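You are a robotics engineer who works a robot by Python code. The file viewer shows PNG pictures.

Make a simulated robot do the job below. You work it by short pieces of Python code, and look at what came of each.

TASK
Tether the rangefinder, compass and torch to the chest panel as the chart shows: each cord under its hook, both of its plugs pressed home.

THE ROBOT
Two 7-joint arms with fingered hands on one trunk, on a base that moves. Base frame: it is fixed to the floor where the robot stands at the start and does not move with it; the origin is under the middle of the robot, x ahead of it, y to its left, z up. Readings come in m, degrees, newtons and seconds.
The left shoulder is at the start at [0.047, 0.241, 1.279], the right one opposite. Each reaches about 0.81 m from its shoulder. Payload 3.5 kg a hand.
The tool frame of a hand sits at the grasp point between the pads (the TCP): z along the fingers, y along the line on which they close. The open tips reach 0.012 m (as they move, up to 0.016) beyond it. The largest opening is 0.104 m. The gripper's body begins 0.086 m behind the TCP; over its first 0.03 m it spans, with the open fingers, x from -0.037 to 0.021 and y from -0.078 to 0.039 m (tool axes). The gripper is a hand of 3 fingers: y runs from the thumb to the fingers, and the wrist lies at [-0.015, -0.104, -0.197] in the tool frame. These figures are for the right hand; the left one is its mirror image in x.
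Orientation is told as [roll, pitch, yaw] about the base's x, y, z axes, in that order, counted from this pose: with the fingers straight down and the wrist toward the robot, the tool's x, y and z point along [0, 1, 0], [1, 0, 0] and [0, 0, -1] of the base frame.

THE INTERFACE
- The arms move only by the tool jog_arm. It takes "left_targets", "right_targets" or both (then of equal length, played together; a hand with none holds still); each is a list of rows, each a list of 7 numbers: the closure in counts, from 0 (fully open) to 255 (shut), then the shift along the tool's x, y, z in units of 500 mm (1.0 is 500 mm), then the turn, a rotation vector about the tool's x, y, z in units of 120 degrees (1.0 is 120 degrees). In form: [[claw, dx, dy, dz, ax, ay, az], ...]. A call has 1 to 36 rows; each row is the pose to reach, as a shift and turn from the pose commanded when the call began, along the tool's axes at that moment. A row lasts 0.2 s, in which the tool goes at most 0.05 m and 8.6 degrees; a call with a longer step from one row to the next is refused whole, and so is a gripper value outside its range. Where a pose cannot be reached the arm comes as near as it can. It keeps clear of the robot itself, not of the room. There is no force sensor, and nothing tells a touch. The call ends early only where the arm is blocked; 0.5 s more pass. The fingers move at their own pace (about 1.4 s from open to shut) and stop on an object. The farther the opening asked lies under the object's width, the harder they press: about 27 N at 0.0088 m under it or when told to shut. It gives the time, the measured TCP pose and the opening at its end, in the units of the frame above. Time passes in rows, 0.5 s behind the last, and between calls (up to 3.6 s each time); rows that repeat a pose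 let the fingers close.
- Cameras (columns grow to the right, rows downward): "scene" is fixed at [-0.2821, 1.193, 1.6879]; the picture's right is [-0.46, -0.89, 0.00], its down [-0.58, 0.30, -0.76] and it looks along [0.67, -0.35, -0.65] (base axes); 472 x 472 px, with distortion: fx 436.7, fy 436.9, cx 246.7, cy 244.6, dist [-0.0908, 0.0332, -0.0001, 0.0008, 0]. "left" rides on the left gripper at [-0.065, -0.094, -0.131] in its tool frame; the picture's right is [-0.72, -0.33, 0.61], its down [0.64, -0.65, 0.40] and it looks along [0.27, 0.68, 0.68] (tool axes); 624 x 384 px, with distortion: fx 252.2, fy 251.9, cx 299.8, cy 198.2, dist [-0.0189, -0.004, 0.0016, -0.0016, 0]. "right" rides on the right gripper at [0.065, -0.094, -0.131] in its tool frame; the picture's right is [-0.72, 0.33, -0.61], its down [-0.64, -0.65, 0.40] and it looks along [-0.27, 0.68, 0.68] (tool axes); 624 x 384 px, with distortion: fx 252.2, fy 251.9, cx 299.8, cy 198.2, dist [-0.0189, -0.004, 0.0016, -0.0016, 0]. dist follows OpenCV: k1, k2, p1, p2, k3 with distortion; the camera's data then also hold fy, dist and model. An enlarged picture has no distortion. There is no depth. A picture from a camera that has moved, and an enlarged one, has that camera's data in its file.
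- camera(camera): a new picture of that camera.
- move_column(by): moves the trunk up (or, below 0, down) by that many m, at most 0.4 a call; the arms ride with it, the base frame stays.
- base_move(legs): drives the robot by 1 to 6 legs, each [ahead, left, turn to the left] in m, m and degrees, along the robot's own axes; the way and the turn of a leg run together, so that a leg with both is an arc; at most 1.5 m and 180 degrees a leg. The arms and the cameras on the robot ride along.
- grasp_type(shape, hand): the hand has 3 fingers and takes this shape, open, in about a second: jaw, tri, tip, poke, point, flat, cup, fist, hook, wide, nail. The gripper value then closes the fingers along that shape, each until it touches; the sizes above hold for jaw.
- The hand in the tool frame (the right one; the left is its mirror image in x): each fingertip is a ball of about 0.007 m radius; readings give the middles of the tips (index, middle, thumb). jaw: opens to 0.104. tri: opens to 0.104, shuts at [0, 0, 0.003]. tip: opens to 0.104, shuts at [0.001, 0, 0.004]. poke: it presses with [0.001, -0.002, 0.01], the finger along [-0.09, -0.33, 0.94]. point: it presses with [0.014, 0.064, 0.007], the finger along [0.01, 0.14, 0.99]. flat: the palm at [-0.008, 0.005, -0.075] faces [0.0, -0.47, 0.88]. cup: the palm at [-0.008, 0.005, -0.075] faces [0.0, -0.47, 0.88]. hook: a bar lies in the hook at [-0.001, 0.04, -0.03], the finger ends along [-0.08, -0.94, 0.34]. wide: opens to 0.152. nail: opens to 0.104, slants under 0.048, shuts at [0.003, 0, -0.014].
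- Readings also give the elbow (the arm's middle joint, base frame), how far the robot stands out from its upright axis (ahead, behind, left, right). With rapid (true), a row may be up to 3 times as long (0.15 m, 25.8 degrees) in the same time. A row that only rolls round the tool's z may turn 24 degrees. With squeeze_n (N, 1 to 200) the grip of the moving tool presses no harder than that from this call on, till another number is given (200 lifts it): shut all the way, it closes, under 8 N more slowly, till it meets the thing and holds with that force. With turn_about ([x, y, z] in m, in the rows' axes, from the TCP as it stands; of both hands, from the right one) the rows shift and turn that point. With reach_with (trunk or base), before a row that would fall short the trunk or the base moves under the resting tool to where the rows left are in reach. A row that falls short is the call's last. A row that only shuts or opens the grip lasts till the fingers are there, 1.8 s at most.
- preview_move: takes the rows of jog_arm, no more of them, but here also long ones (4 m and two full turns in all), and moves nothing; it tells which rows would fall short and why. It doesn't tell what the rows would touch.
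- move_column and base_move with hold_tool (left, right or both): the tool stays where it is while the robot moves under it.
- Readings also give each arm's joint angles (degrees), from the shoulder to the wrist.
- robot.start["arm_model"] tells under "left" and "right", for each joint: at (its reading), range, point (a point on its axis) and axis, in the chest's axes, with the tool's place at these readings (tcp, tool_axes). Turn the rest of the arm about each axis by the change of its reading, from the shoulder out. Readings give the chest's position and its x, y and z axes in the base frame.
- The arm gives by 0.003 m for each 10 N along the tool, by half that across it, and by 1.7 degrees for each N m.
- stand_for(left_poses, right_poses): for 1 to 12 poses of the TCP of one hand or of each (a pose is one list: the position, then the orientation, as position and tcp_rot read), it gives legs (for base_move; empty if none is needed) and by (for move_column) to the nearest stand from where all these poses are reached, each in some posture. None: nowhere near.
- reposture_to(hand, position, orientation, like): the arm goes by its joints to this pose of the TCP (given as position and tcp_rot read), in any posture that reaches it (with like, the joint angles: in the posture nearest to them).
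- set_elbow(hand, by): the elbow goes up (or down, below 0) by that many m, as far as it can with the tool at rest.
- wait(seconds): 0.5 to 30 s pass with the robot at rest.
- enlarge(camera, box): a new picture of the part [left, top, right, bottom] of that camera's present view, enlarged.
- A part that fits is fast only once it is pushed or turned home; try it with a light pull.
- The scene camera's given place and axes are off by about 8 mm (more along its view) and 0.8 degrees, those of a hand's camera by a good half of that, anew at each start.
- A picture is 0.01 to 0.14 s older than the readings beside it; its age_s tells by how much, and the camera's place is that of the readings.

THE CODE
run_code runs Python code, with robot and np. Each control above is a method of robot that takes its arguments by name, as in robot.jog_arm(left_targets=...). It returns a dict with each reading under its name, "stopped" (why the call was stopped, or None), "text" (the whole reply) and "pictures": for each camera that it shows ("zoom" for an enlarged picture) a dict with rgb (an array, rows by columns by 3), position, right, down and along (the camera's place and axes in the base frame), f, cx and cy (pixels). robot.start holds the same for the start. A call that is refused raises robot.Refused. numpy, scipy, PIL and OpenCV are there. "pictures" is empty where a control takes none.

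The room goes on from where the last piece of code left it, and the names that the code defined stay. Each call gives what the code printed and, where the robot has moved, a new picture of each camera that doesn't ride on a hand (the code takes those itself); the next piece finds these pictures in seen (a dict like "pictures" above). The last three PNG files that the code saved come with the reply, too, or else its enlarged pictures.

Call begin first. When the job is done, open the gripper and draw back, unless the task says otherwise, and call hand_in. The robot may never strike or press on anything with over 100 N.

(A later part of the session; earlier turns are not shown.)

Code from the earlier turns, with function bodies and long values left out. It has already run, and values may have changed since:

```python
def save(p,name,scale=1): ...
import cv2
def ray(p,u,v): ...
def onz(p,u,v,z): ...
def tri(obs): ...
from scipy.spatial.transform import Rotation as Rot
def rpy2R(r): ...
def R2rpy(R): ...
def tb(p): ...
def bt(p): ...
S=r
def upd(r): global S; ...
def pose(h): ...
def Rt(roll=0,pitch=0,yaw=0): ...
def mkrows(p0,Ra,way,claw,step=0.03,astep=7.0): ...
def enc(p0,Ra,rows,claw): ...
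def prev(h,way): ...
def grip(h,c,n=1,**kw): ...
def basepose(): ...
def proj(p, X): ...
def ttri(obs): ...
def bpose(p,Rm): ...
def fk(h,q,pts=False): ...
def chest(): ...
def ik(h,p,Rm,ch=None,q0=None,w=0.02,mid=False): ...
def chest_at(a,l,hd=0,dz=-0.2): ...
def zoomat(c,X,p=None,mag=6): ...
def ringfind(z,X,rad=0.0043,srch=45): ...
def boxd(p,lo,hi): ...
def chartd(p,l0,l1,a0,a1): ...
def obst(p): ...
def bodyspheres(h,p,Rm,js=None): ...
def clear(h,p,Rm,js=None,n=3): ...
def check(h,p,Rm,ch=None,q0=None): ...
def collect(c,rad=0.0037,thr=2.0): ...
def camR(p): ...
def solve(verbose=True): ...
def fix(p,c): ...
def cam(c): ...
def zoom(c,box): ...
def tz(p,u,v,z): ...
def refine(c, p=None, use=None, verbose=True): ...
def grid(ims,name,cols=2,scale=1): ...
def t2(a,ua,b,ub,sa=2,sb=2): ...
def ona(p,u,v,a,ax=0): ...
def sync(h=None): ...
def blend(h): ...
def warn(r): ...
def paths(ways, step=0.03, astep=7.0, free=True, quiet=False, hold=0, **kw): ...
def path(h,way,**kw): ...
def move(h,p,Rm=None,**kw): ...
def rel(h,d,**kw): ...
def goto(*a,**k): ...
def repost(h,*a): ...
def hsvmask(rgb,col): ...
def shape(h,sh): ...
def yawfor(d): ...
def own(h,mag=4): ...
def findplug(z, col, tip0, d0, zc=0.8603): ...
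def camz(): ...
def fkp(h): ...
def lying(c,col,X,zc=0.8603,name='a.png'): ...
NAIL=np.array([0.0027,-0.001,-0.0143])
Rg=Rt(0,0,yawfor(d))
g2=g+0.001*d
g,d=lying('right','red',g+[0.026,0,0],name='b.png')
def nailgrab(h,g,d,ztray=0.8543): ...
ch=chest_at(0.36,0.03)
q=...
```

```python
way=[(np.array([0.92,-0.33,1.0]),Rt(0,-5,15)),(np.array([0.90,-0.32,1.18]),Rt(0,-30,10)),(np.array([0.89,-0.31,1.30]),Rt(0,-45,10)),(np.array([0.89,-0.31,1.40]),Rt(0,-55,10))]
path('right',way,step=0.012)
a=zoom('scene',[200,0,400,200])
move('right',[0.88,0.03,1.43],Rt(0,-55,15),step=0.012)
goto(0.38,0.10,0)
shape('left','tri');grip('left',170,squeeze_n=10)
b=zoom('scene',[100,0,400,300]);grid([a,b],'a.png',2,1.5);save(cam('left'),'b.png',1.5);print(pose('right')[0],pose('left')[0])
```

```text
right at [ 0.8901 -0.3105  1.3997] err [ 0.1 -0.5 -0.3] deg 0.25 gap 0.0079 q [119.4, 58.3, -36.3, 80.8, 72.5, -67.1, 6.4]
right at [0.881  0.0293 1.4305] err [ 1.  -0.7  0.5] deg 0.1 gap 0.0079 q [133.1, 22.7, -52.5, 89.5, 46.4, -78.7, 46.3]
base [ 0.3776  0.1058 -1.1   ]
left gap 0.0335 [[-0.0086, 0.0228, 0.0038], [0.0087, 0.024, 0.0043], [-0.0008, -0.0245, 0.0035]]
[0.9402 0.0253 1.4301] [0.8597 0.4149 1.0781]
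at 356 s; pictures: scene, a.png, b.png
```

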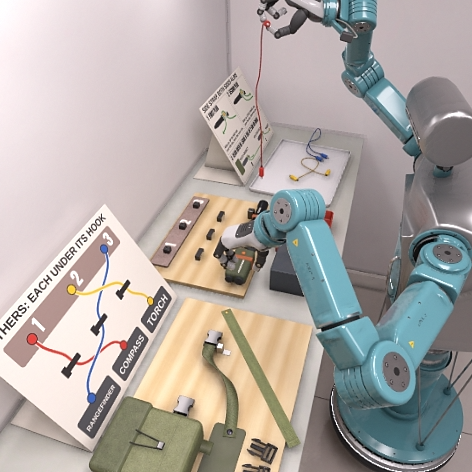

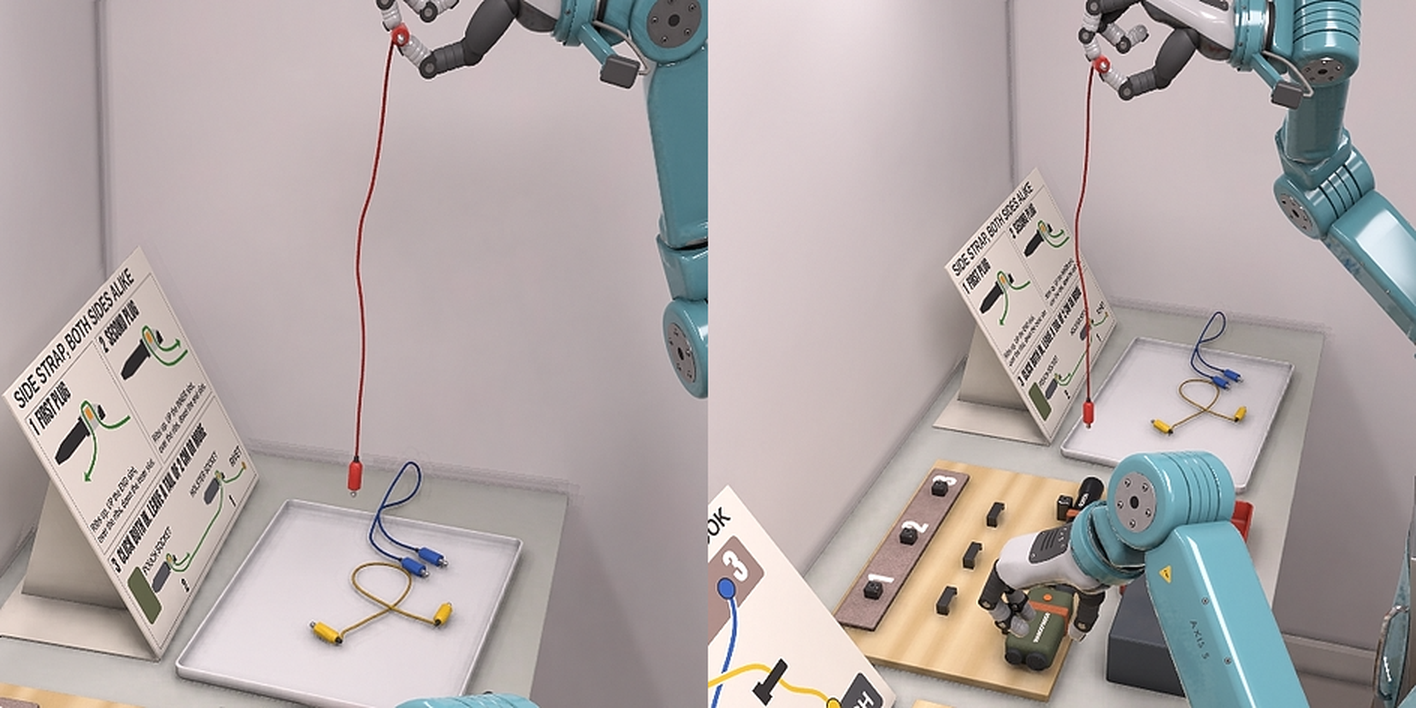

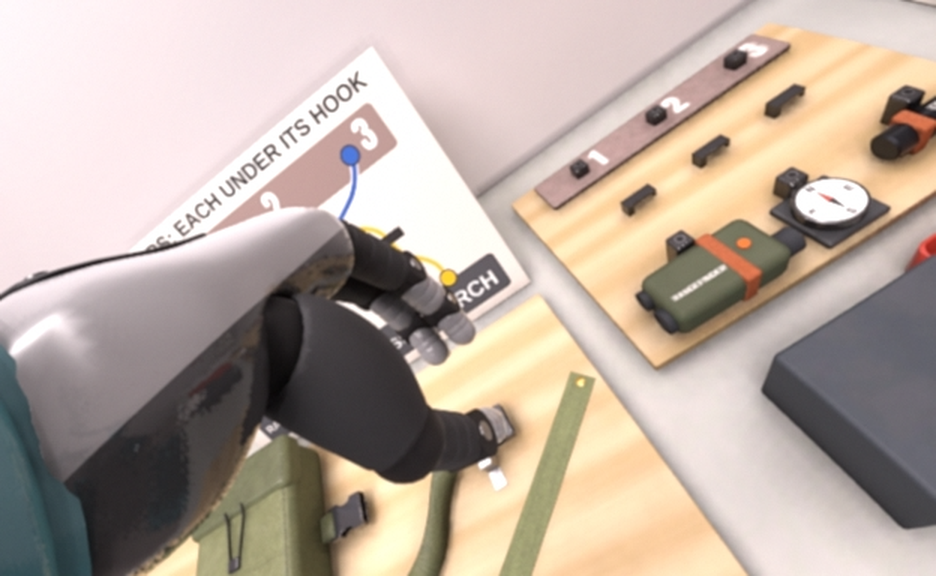

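```python
def blob(z,col,X):
    dist=(bt(X)-z['position'])@z['along'];k=max(3,int(z['f']*0.005/dist))|1
    m=cv2.morphologyEx(hsvmask(z['rgb'],col).astype(np.uint8),cv2.MORPH_CLOSE,cv2.getStructuringElement(cv2.MORPH_ELLIPSE,(k//2|1,k//2|1)))
    m=cv2.morphologyEx(m,cv2.MORPH_OPEN,cv2.getStructuringElement(cv2.MORPH_ELLIPSE,(k,k)))
    n,lab,st,ce=cv2.connectedComponentsWithStats(m)
    if n<2: return None
    i=1+np.argmin(np.linalg.norm(ce[1:]-proj(z,X),axis=1));ys,xs=np.nonzero(lab==i)
    w,v=np.linalg.eigh(np.cov(np.c_[xs,ys].T));im=z['rgb'].copy()
    cs,_=cv2.findContours((lab==i).astype(np.uint8),cv2.RETR_EXTERNAL,cv2.CHAIN_APPROX_NONE);cv2.drawContours(im,cs,-1,(0,255,0),1)
    return ce[i],v[:,1],im
def hanging(col,X,cams,name='a.png',mags={'scene':6,'left':3,'right':3}):
    ob=[];ims=[]
    for c in cams:
        z=zoomat(c,np.array(X),None,mags[c]);b=blob(z,col,X);ob.append((z,*b[0]));ims.append(b[2])
    x,e=ttri(ob);print('plug body at',x,e);grid(ims,name,len(ims),1.2);return x
RL=Rt(-22,0,-10)
check('left',[0.945,0.07,1.02],RL)
path('left',[(np.array([0.92,0.22,1.05]),RL),(np.array([0.955,0.065,1.02]),RL)])
upd(robot.wait(seconds=2))
save(cam('left'),'b.png',1.5)
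xh=hanging('red',[0.945,0.005,1.015],['left','scene'])
```

```text
left [0.945 0.07  1.02 ] err 0.0 [100.  21. -67.  99.  63. -79.  73.] [(0.134, 'mid', 'torch'), (0.137, 'mid', 'rfd'), (0.139, 'thumb', 'box')]
left at [0.9532 0.0667 1.0223] err [-1.8  1.7  2.3] deg 0.17 gap 0.0352 q [100.9, 19.5, -66.9, 95.4, 63.8, -79.0, 71.1]
plug body at [0.8829 0.02   0.9989] [0.0725, 0.0725]
at 362 s; pictures: scene, b.png, a.png
```

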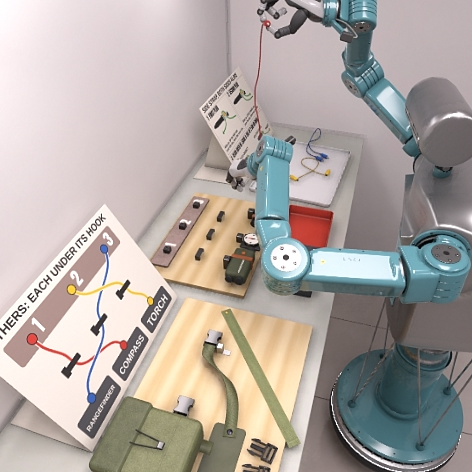

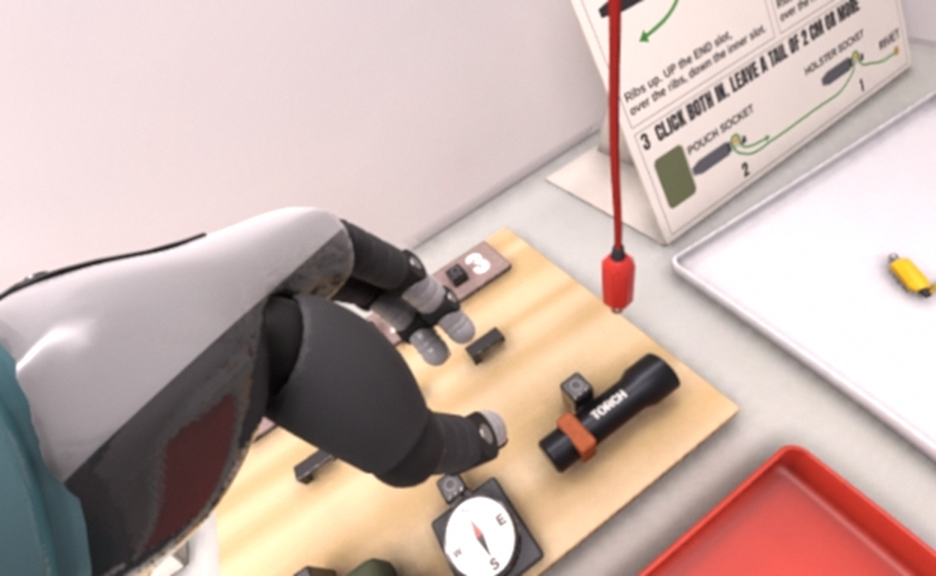

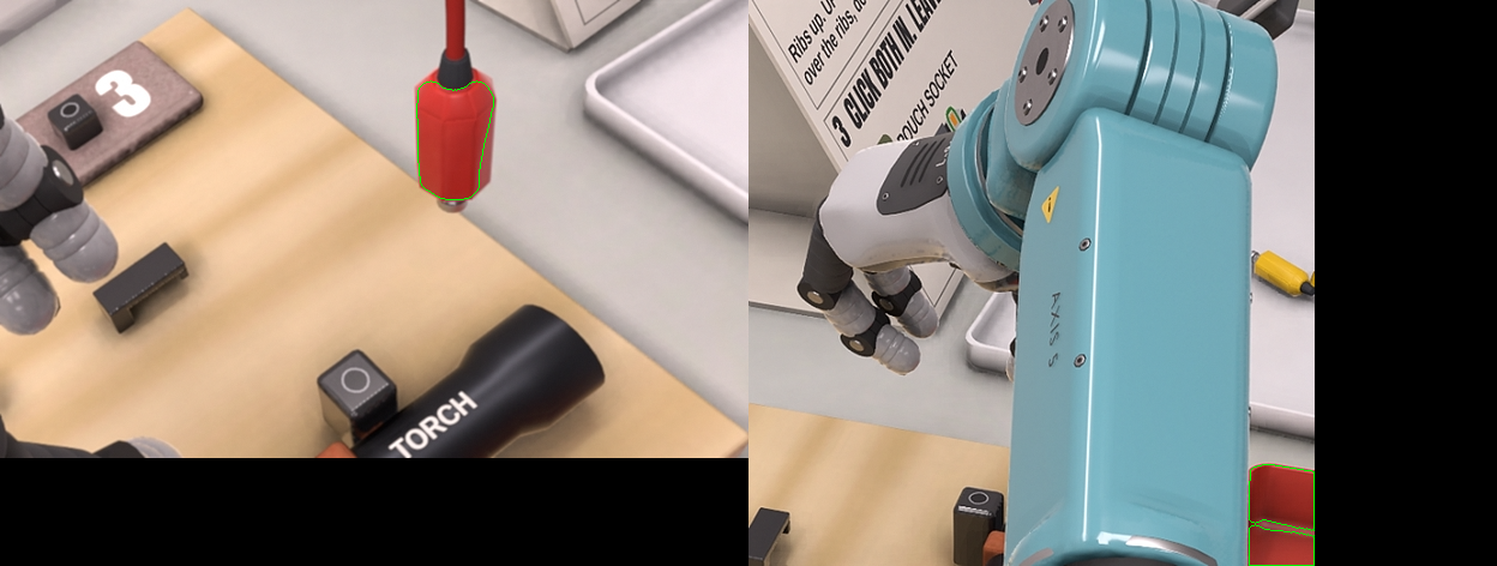

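```python
def hsvmask(rgb,col):
    hsv=cv2.cvtColor(rgb,cv2.COLOR_RGB2HSV).astype(int);h,sat,v=hsv[...,0],hsv[...,1],hsv[...,2]
    if col=='yellow': return (h>=19)&(h<=32)&(sat>140)&(v>70)
    if col=='red': return ((h<=5)|(h>=170))&(sat>85)&(v>50)
    if col=='blue': return (h>=104)&(h<=122)&(sat>75)&(v>40)
def see(c,col,X,mag=3,ref=True):
    p=cam(c);f=refine(c,p,verbose=False) if ref else (lambda q:q)
    z=f(zoomat(c,np.array(X),p,mag));b=blob(z,col,X);return (z,*b[0]),b[2]
X0=np.array([0.945,0.0,1.015]);ob=[];ims=[]
o,i=see('left','red',X0);ob.append(o);ims.append(i)
move('left',[1.0,0.075,1.0],Rt(-22,0,-45));o,i=see('left','red',X0);ob.append(o);ims.append(i)
move('left',[0.955,0.065,1.02],RL);o,i=see('left','red',X0);ob.append(o);ims.append(i)
xh,e=ttri(ob);print(xh,e);grid(ims,'a.png',3,0.8)
```

```text
left at [1.0004 0.0736 1.0012] err [ 0.4 -1.4  1.2] deg 0.42 gap 0.0352 q [98.0, 11.6, -59.7, 60.6, 88.7, -74.3, 8.1]
left at [0.9565 0.0647 1.0196] err [ 1.5 -0.3 -0.4] deg 0.65 gap 0.0352 q [101.0, 19.9, -68.3, 95.7, 63.2, -77.7, 72.1]
[ 0.9466 -0.0129  1.0273] [0.0022, 0.0004, 0.0022]
at 365 s; pictures: scene, a.png
```

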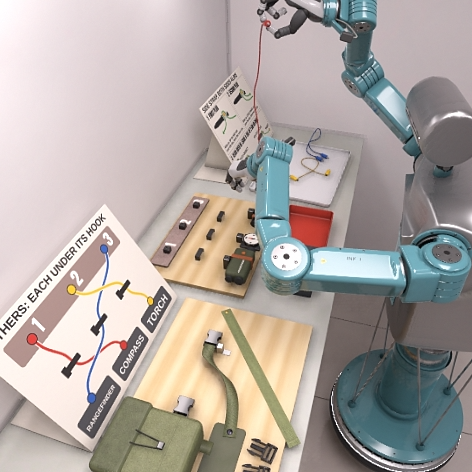

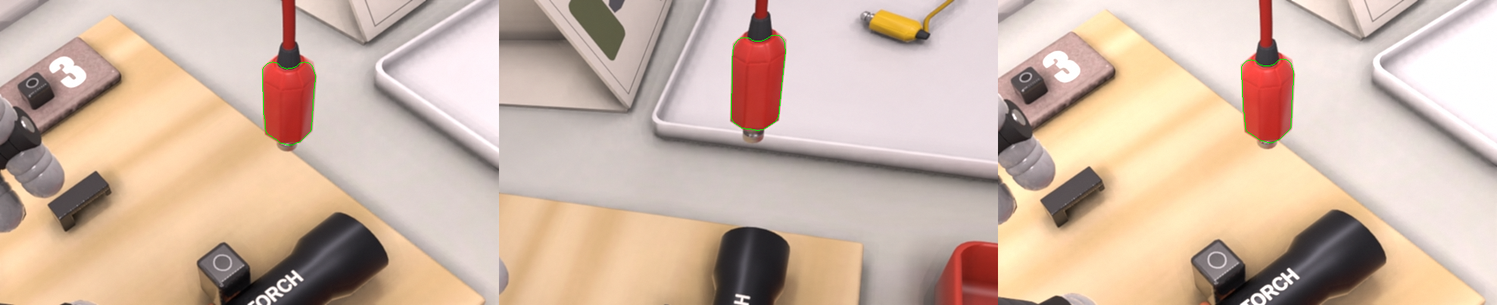

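```python
for i in range(8):
    o,im=see('left','red',xh,ref=False);print(S['time'],np.round(o[1:],1),tz(o[0],o[1],o[2],xh[2]),S['right_finger_gap'])
    upd(robot.wait(seconds=0.5+0.3*(i%3)))
grid([own('right'),im],'a.png',2);print(S['right_fingertips'],pose('right')[0])
```

```text
365.1 [297.2 192.9] [ 0.9479 -0.0114  1.0273] 0.0079
365.9 [300.3 195.8] [ 0.9471 -0.0114  1.0273] 0.0079
366.7 [300.4 195.5] [ 0.947  -0.0114  1.0273] 0.0079
367.8 [300.6 195.7] [ 0.9469 -0.0113  1.0273] 0.0079
368.3 [300.5 195.7] [ 0.9471 -0.0114  1.0273] 0.0079
369.1 [300.5 195.7] [ 0.947  -0.0114  1.0273] 0.0079
370.2 [300.5 195.7] [ 0.947  -0.0114  1.0273] 0.0079
370.7 [300.5 195.7] [ 0.947  -0.0114  1.0273] 0.0079
[[0.0039, 0.0101, -0.013], [-0.0089, -0.0024, -0.0569], [0.0016, -0.0128, -0.0152]] [0.9402 0.0253 1.4301]
at 372 s; pictures: scene, a.png
```

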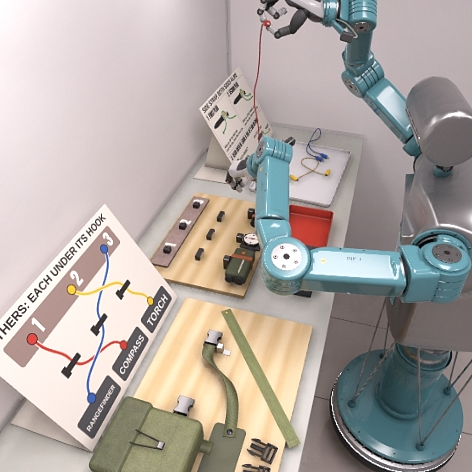

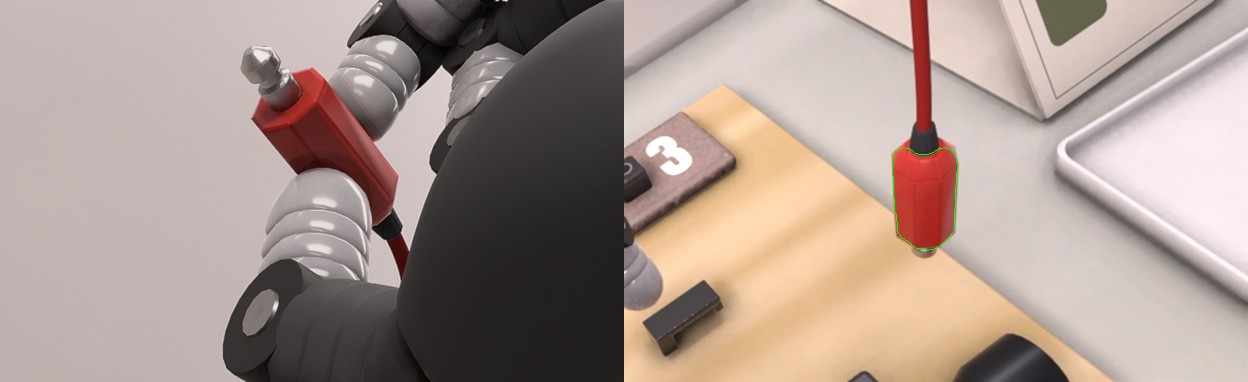

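```python
def settle(t=1.0): upd(robot.wait(seconds=t))
ob=[see('left','red',xh)[0]]
move('left',[1.0,0.065,1.0],Rt(-22,0,-45),quiet=True);settle();ob.append(see('left','red',xh)[0])
move('left',[0.955,0.045,1.03],RL,quiet=True);settle();ob.append(see('left','red',xh)[0])
xh,e=ttri(ob);print(xh,e)
def mir(h,v): return np.array(v,float)*[1 if h=='right' else -1,1,1]
GRV=np.array([0,0.001,0.0035])     # where the plug's axis passes between the three tips
def groovepose(h,xh,Rm): return xh+[0,0,0.003]-Rm@mir(h,GRV)
tp=groovepose('left',xh,RL)
rel('left',[0,0,0],quiet=True)
move('left',tp,RL,step=0.008);settle()
a=own('left');save(a,'a.png',2);save(cam('left'),'b.png',1.5)
```

```text
[ 0.95   -0.0117  1.0243] [0.0007, 0.0004, 0.0007]
left at [ 0.9487 -0.0099  1.0306] err [-0.5  0.4  0.1] deg 0.14 gap 0.0352 q [105.6, 7.3, -72.0, 85.4, 62.8, -76.6, 75.7]
at 380 s; pictures: scene, a.png, b.png
```

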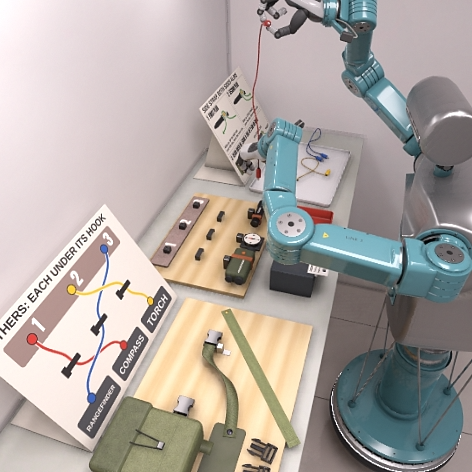

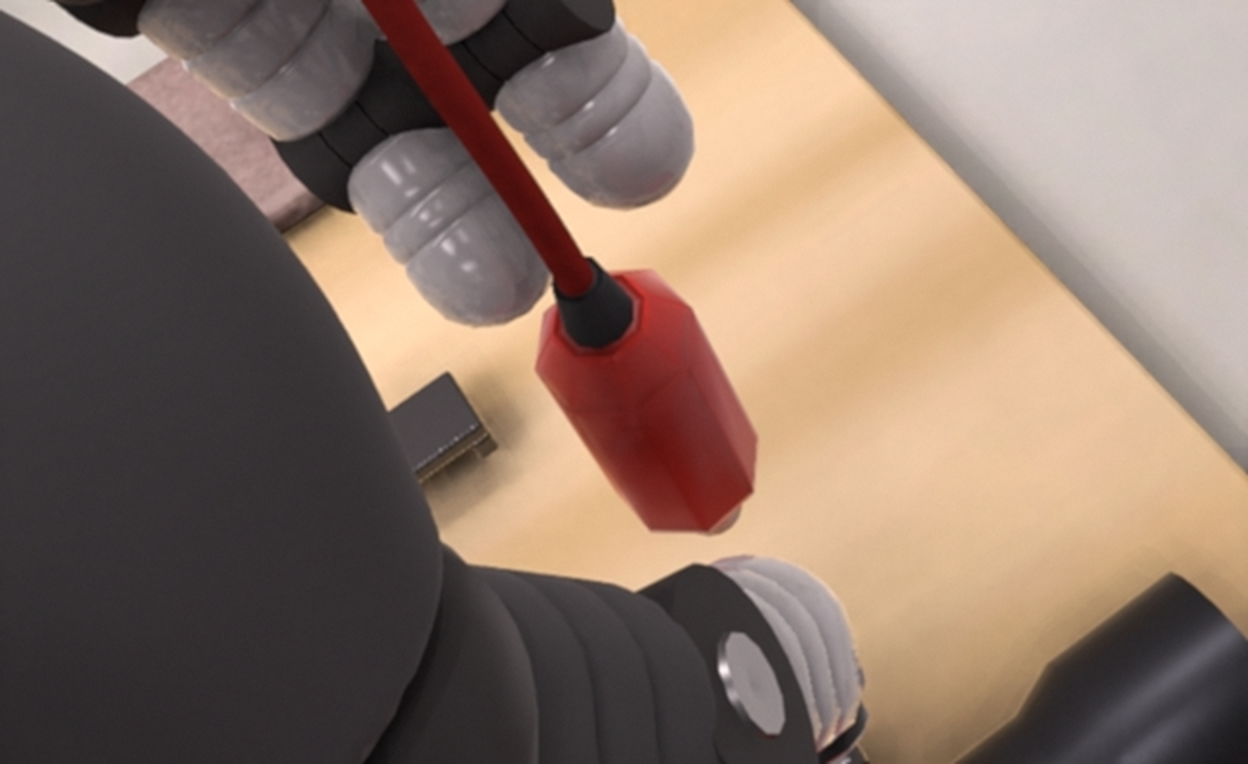

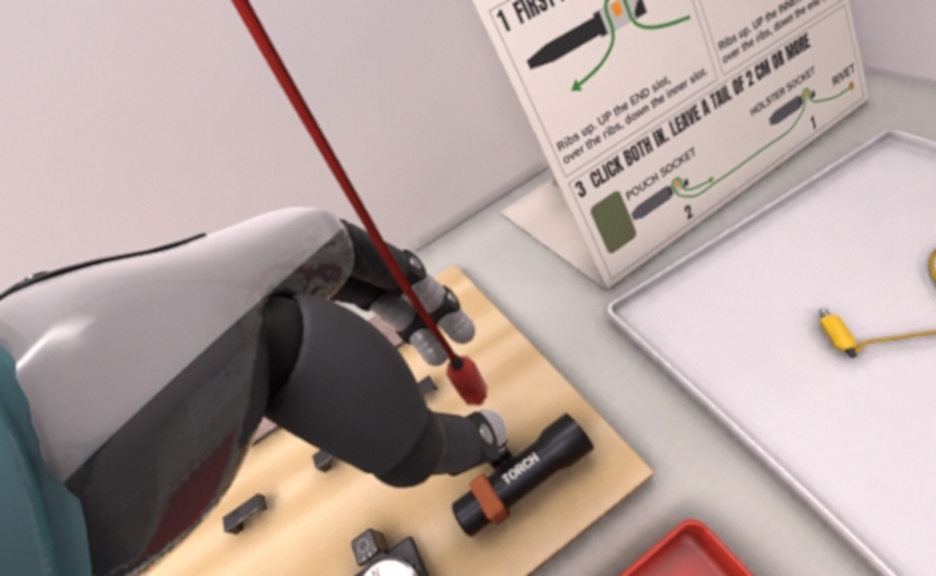

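```python
def overlay(z,h,pts=(),line=None):
    im=z['rgb'].copy();p,Rm=pose(h)
    P_=lambda X:tuple(int(round(v)) for v in proj(z,X))
    for t in S[h+'_fingertips']: cv2.circle(im,P_(p+Rm@np.array(t)),3,(0,255,255),-1)
    for X in pts: cv2.circle(im,P_(np.array(X)),3,(0,255,0),-1)
    return im
ims=[overlay(a,'left',[xh,xh+[0,0,0.0215],xh-[0,0,0.0235]])]
grip('left',255,squeeze_n=8);settle();ims.append(overlay(own('left'),'left'))
rel('right',[0,-0.05,-0.06],step=0.015);ims.append(own('left'))
for i in range(3):
    settle(10);print(S['left_finger_gap'],S['left_fingertips']);ims.append(own('left'))
grid(ims,'a.png',2)
```

```text
left gap 0.0069 [[-0.0087, 0.0054, 0.004], [0.0091, 0.0076, 0.0047], [0.0003, -0.0129, 0.0023]]
right at [ 0.9416 -0.0246  1.3704] err [1.2 0.3 0.5] deg 0.0 gap 0.0079 q [122.6, 34.9, -50.0, 105.5, 46.0, -77.3, 48.8]
0.0045 [[-0.0086, 0.0047, 0.0043], [0.0092, 0.008, 0.0042], [0.0, -0.0119, 0.0031]]
0.0045 [[-0.0086, 0.0047, 0.0043], [0.0092, 0.008, 0.0042], [0.0014, -0.0127, 0.0033]]
0.0045 [[-0.0086, 0.0047, 0.0043], [0.0092, 0.008, 0.0042], [0.0002, -0.0133, 0.0028]]
at 415 s; pictures: scene, a.png
```

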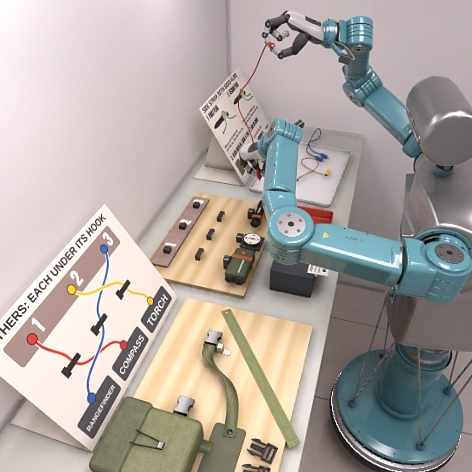

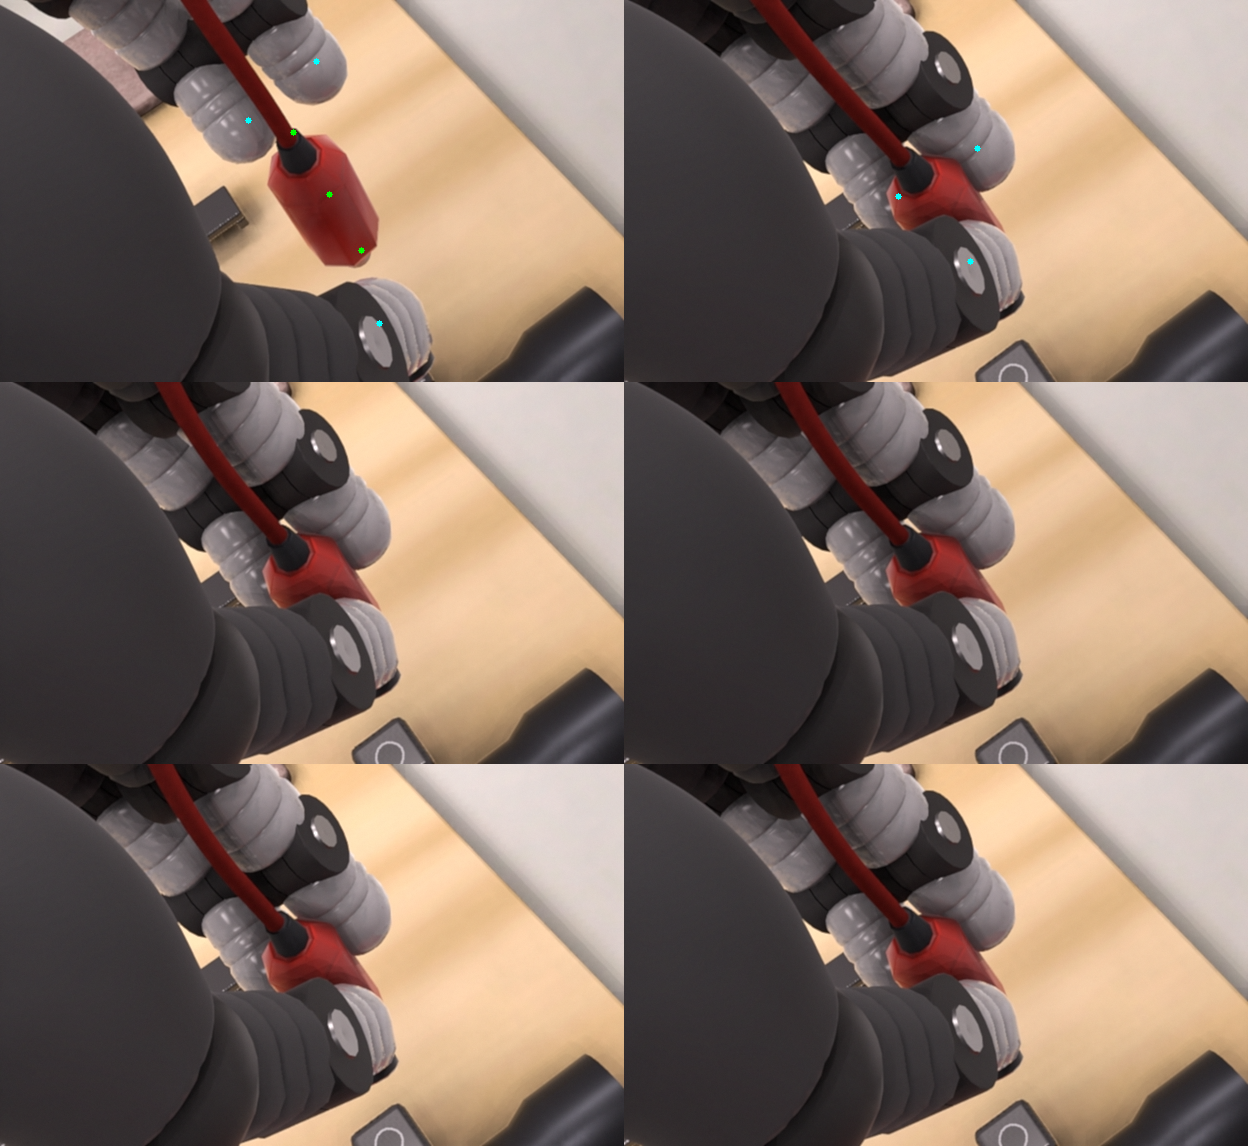

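```python
RLh=Rt(20,-45,-20)
wl=[(np.array([0.95,0.06,1.06]),RL),(np.array([0.95,0.12,1.15]),Rt(-10,-15,-15)),(np.array([0.95,0.11,1.30]),Rt(10,-35,-20)),(np.array([0.95,0.09,1.40]),RLh)]
wr=[(np.array([0.93,-0.12,1.27]),Rt(10,-35,15)),(np.array([0.93,-0.10,1.13]),Rt(25,-10,10)),(np.array([0.94,-0.04,1.07]),Rt(35,0,5)),(np.array([0.95,0.0,1.06]),Rt(40,0,0))]
ql=qr=None
for a_,b_ in zip(wl,wr): ql=check('left',*a_,q0=ql);qr=check('right',*b_,q0=qr);print(np.linalg.norm(a_[0]-b_[0]))
paths({'left':wl[:2],'right':wr[:2]},step=0.015,astep=5)
a=zoom('scene',[120,0,400,280]);save(cam('right'),'b.png',1.5)
paths({'left':wl[2:],'right':wr[2:]},step=0.015,astep=5)
b=zoom('scene',[120,0,400,280]);grid([a,b],'a.png',2,1.5);save(cam('right'),'c.png',1.5)
```

```text
left [0.95 0.06 1.06] err 0.0 [107.  18. -68.  93.  69. -80.  71.] [(0.163, 'upper', 'box'), (0.168, 'upper', 'box'), (0.173, 'mid', 'torch')]
right [ 0.93 -0.12  1.27] err 0.0 [112.  52. -42. 106.  75. -77.  37.] [(0.223, 'upper', 'table'), (0.224, 'upper', 'table'), (0.229, 'upper', 'redtray')]
0.27730849247724093
left [0.95 0.12 1.15] err 0.0 [117.  26. -66. 100.  67. -83.  61.] [(0.193, 'upper', 'box'), (0.207, 'upper', 'box'), (0.221, 'upper', 'table')]
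right [ 0.93 -0.1   1.13] err 0.0 [ 98.  53. -46. 106.  85. -79.  46.] [(0.19, 'fore', 'table'), (0.19, 'upper', 'table'), (0.207, 'upper', 'table')]
0.22181073012818833
left [0.95 0.11 1.3 ] err 0.0 [135.  17. -68.  91.  56. -87.  52.] [(0.218, 'upper', 'box'), (0.247, 'upper', 'box'), (0.257, 'upper', 'table')]
right [ 0.94 -0.04  1.07] err 0.0 [ 92.  48. -50. 106.  81. -74.  61.] [(0.163, 'fore', 'table'), (0.168, 'upper', 'table'), (0.175, 'mid', 'torch')]
0.2747726332806817
left [0.95 0.09 1.4 ] err 0.0 [146.   6. -71.  73.  49. -86.  46.] [(0.232, 'upper', 'box'), (0.27, 'upper', 'box'), (0.279, 'upper', 'table')]
right [0.95 0.   1.06] err 0.0 [ 90.  44. -52. 109.  73. -70.  73.] [(0.152, 'fore', 'table'), (0.159, 'upper', 'table'), (0.162, 'mid', 'torch')]
0.35171010790137935
left at [0.9496 0.1192 1.1513] err [-0.4 -0.8  1.3] deg 0.31 gap 0.0045 q [116.4, 25.3, -65.0, 99.5, 66.3, -84.3, 61.4]
right at [ 0.9291 -0.1014  1.1291] err [-0.9 -1.4 -0.9] deg 0.15 gap 0.0079 q [98.9, 54.0, -46.6, 105.9, 85.2, -78.4, 46.0]
left at [0.9496 0.0904 1.3981] err [-0.4  0.4 -1.9] deg 0.25 gap 0.0045 q [146.0, 5.9, -71.2, 73.4, 48.6, -86.4, 46.3]
right at [0.9499 0.0005 1.06  ] err [-0.1  0.5 -0. ] deg 0.14 gap 0.0079 q [90.1, 43.6, -51.7, 108.7, 73.0, -70.7, 72.8]
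at 423 s; pictures: scene, b.png, a.png, c.png
```

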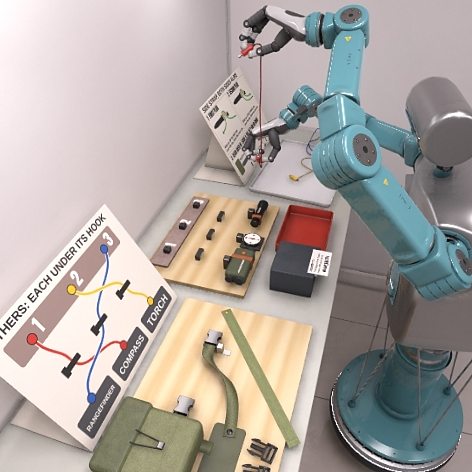

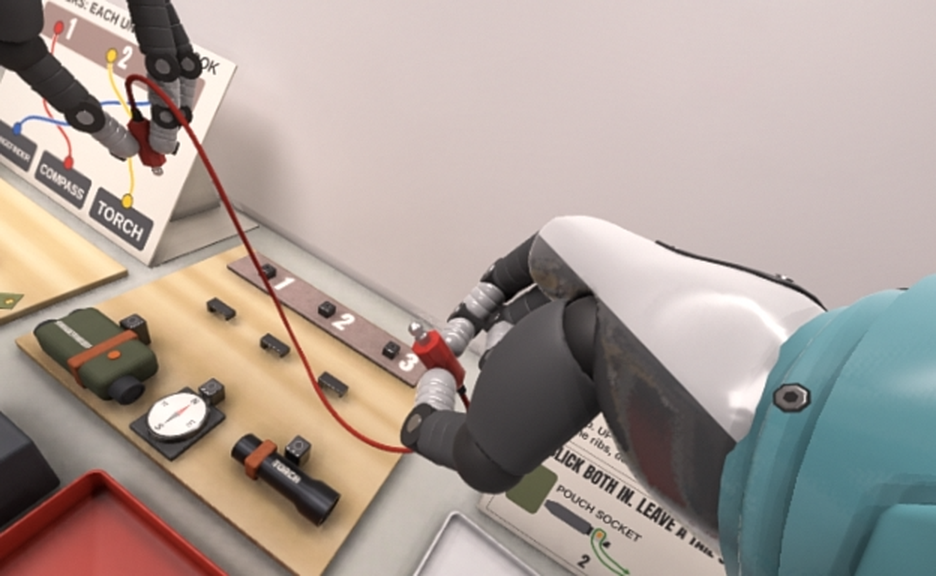

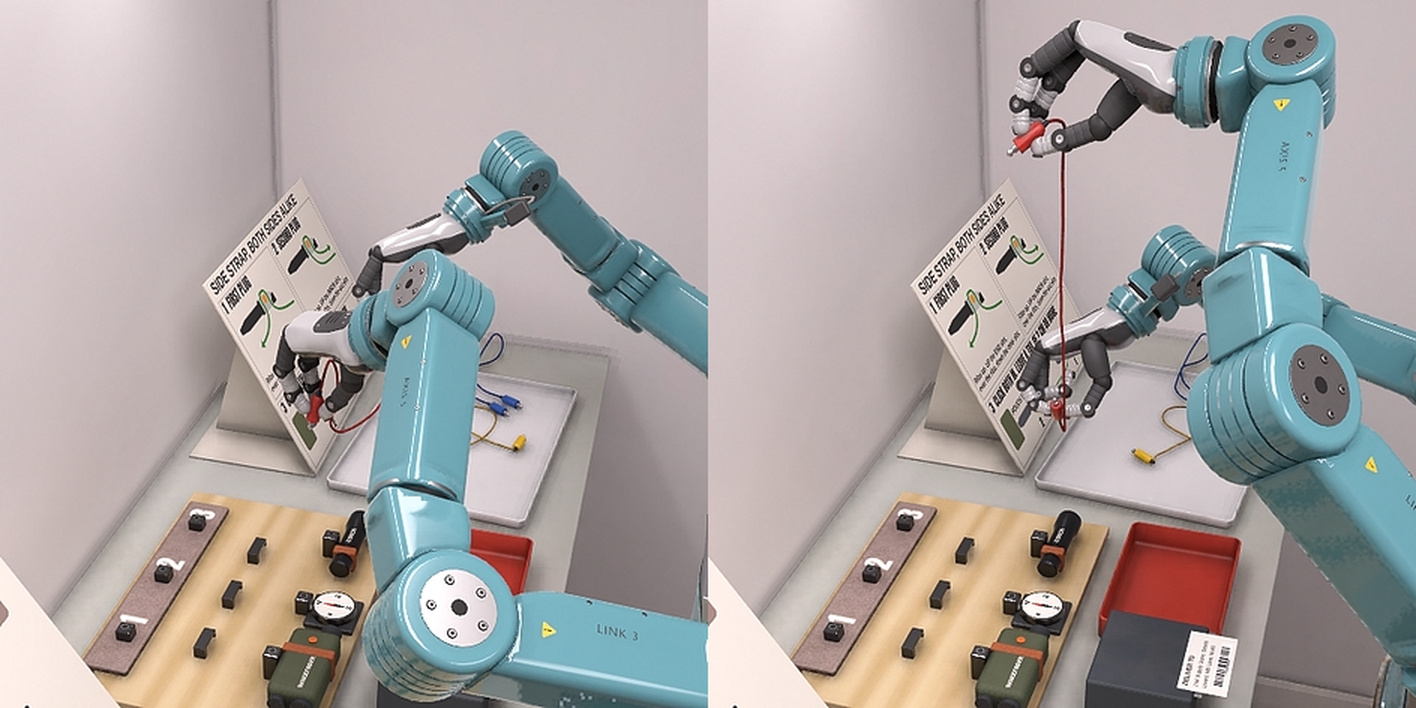

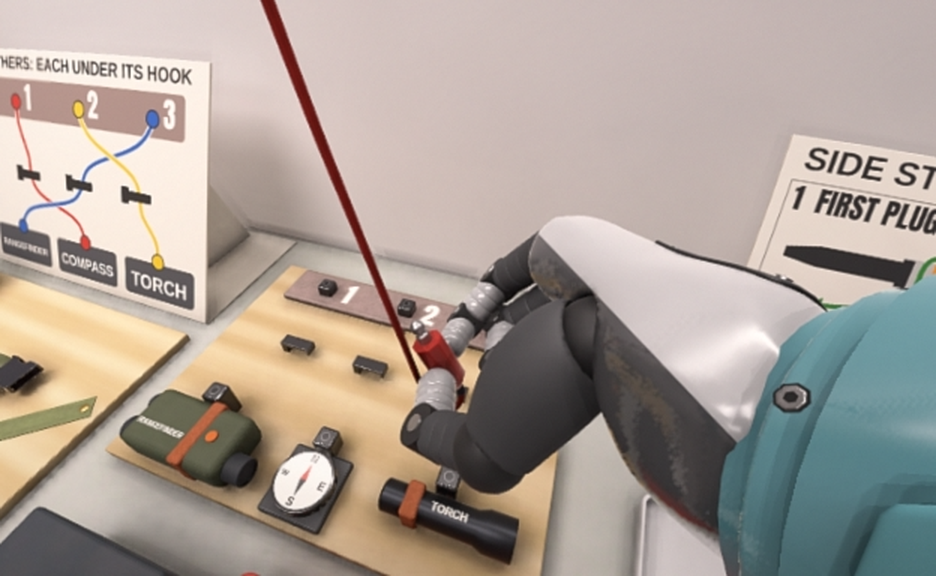

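```python
grip('right',150);settle(1)
a=own('right',2)
RR=Rt(22,0,10)
move('right',[0.945,-0.04,1.04],RR,step=0.01)
shape('right','tri');grip('right',170,squeeze_n=8);settle(2)
save(cam('right'),'b.png',1.5)
xh=hanging('red',[0.93,0.06,1.0],['right','scene'])
```

```text
right gap 0.0424 [[0.0009, 0.0291, -0.0136], [-0.009, -0.0043, -0.0486], [0.0015, -0.0289, -0.0149]]
right at [ 0.9445 -0.0393  1.0408] err [-0.5  0.7  0.8] deg 0.1 gap 0.0427 q [95.5, 44.2, -56.1, 104.5, 77.3, -79.2, 53.0]
right gap 0.0347 [[0.0083, 0.0242, 0.0031], [-0.0095, 0.0253, 0.0041], [-0.0002, -0.0239, 0.0031]]
plug body at [0.9284 0.0544 1.0219] [0.0005, 0.0005]
at 432 s; pictures: scene, b.png, a.png
```

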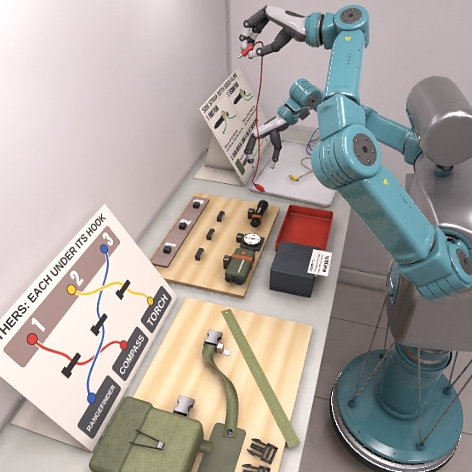

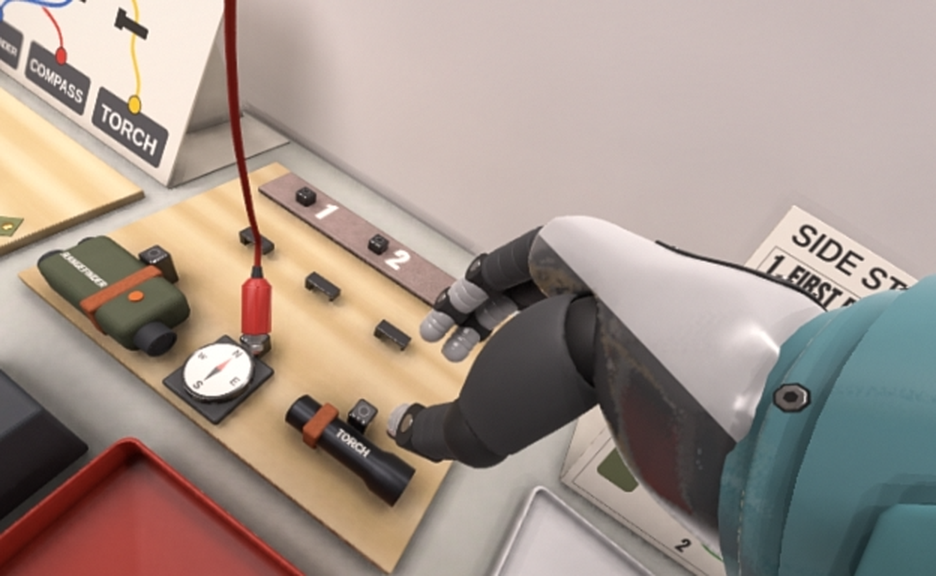

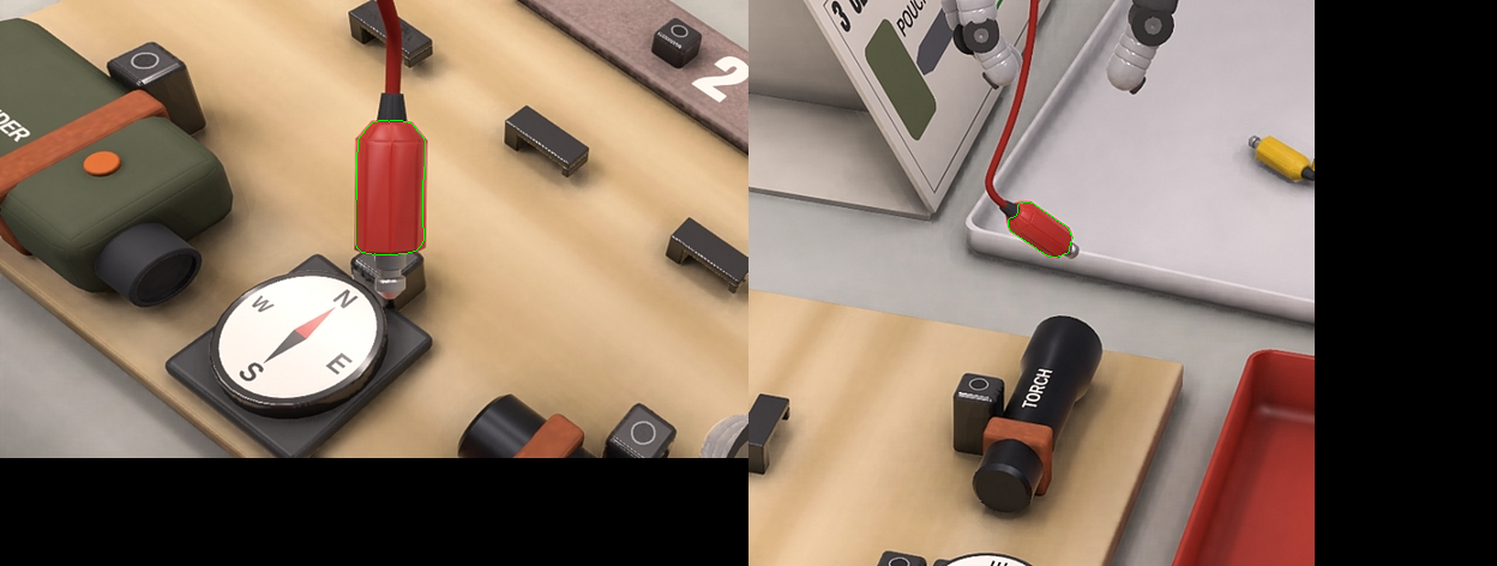

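```python
def plugpose(col,X,cams,name='a.png',mags={'scene':6,'left':3,'right':3},ref=False,views=None):
    vs=list(views or [])
    for c in cams:
        p=cam(c);f=refine(c,p,verbose=False) if ref and c!='scene' else (lambda q:q)
        vs.append(f(zoomat(c,np.array(X),p,mags[c])))
    ob=[];ims=[];Ns=[]
    for z in vs:
        b=blob(z,col,X);ob.append((z,*b[0]));ims.append(b[2])
        n=np.cross(ray(z,*(b[0]+20*b[1]))[1],ray(z,*(b[0]-20*b[1]))[1]);Ns.append(tb(n/np.linalg.norm(n)))
    x,e=ttri(ob);u,sv,vt=np.linalg.svd(np.array(Ns));d=vt[-1]
    def dark(X_):
        t=0
        for z in vs:
            u_,v_=proj(z,X_).round().astype(int);t+=z['rgb'][max(v_-2,0):v_+3,max(u_-2,0):u_+3].mean()
        return t
    if dark(x+0.018*d)<dark(x-0.018*d): d=-d
    for z,im in zip(vs,ims):
        P_=lambda X_:tuple(int(round(v)) for v in proj(z,X_))
        cv2.line(im,P_(x-0.0215*d),P_(x+0.0235*d),(0,255,255),1);cv2.circle(im,P_(x+0.0235*d),4,(0,255,255),1)
    print('plug body',x,e,'pin dir',d,'sv',sv);grid(ims,name,len(ims),1.2);return x,d
xh,dh=plugpose('red',xh,['right','scene'])
def Rfor(h,d,spin,phi=22):
    # tool orientation with the pin (tool dir, phi toward the outer side) along d
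    dt=mir(h,[-np.sin(np.radians(phi)),0,np.cos(np.radians(phi))])
    Rv=Rt(phi*(1 if h=='right' else -1),0,0)
    ax=np.cross([0,0,-1.],d);an=np.arccos(np.clip(-d[2],-1,1))
    A=Rot.from_rotvec(ax/max(np.linalg.norm(ax),1e-9)*an).as_matrix()
    return A@Rot.from_euler('z',spin,degrees=True).as_matrix()@Rv
for rotz in (0,-60,60,100):
  d_=Rot.from_euler('z',rotz,degrees=True).apply(dh);out=[]
  for spin in range(-180,180,30):
    Rm=Rfor('right',d_,spin);q,e,js=ik('right',xh,Rm)
    if e<0.002: out.append((spin,np.round(q).tolist(),clear('right',xh,Rm,js,1)))
  print(rotz,d_);[print('   ',o) for o in out]
```

```text
plug body [0.9284 0.0544 1.0219] [0.0006, 0.0006] pin dir [-0.5323 -0.4734 -0.7018] sv [1.0291 0.97  ]
0 [-0.5323 -0.4734 -0.7018]
    (-60, [132.0, -22.0, -127.0, 45.0, 105.0, -114.0, 97.0], [(0.14, 'thumb', 'box')])
    (-30, [123.0, -4.0, -96.0, 58.0, 86.0, -114.0, 80.0], [(0.136, 'mid', 'torch')])
    (0, [113.0, 1.0, -76.0, 55.0, 80.0, -114.0, 54.0], [(0.121, 'mid', 'torch')])
    (30, [112.0, -3.0, -73.0, 33.0, 91.0, -112.0, 20.0], [(0.108, 'mid', 'torch')])
-60 [-0.6761  0.2243 -0.7018]
    (-60, [118.0, 5.0, -85.0, 56.0, 99.0, -114.0, 114.0], [(0.121, 'mid', 'torch')])
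    (-30, [104.0, 16.0, -64.0, 71.0, 89.0, -107.0, 96.0], [(0.108, 'mid', 'torch')])
    (0, [98.0, 22.0, -59.0, 72.0, 98.0, -94.0, 69.0], [(0.099, 'mid', 'torch')])
    (30, [93.0, 20.0, -55.0, 59.0, 111.0, -91.0, 34.0], [(0.097, 'mid', 'torch')])
    (60, [97.0, 5.0, -53.0, 21.0, 121.0, -107.0, -7.0], [(0.074, 'wrist', 'Rchart')])
60 [ 0.1438 -0.6977 -0.7018]
    (-60, [137.0, -18.0, -124.0, 88.0, 77.0, -114.0, 140.0], [(0.101, 'thumb', 'box')])
    (-30, [127.0, 0.0, -104.0, 100.0, 57.0, -114.0, 107.0], [(0.111, 'thumb', 'box')])
    (0, [113.0, 10.0, -83.0, 100.0, 51.0, -111.0, 68.0], [(0.126, 'thumb', 'box')])
    (30, [113.0, 11.0, -77.0, 89.0, 68.0, -102.0, 37.0], [(0.136, 'mid', 'torch')])
    (60, [113.0, 4.0, -76.0, 66.0, 82.0, -104.0, 3.0], [(0.124, 'mid', 'torch')])
    (90, [117.0, -18.0, -83.0, 17.0, 91.0, -114.0, -43.0], [(0.113, 'mid', 'rfd')])
100 [ 0.5586 -0.4421 -0.7018]
    (-30, [125.0, 8.0, -112.0, 121.0, 33.0, -114.0, 133.0], [(0.094, 'thumb', 'box')])
    (0, [101.0, 23.0, -82.0, 126.0, 20.0, -102.0, 78.0], [(0.108, 'thumb', 'box')])
    (30, [104.0, 28.0, -75.0, 119.0, 45.0, -86.0, 46.0], [(0.126, 'thumb', 'box')])
    (60, [107.0, 23.0, -71.0, 103.0, 68.0, -85.0, 10.0], [(0.141, 'thumb', 'box')])
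    (90, [110.0, 12.0, -72.0, 82.0, 83.0, -96.0, -22.0], [(0.13, 'mid', 'rfd')])
    (120, [113.0, -2.0, -76.0, 58.0, 88.0, -110.0, -52.0], [(0.114, 'mid', 'box')])
    (150, [125.0, -21.0, -117.0, 31.0, 119.0, -113.0, -89.0], [(0.095, 'mid', 'box')])
at 432 s; pictures: a.png
```

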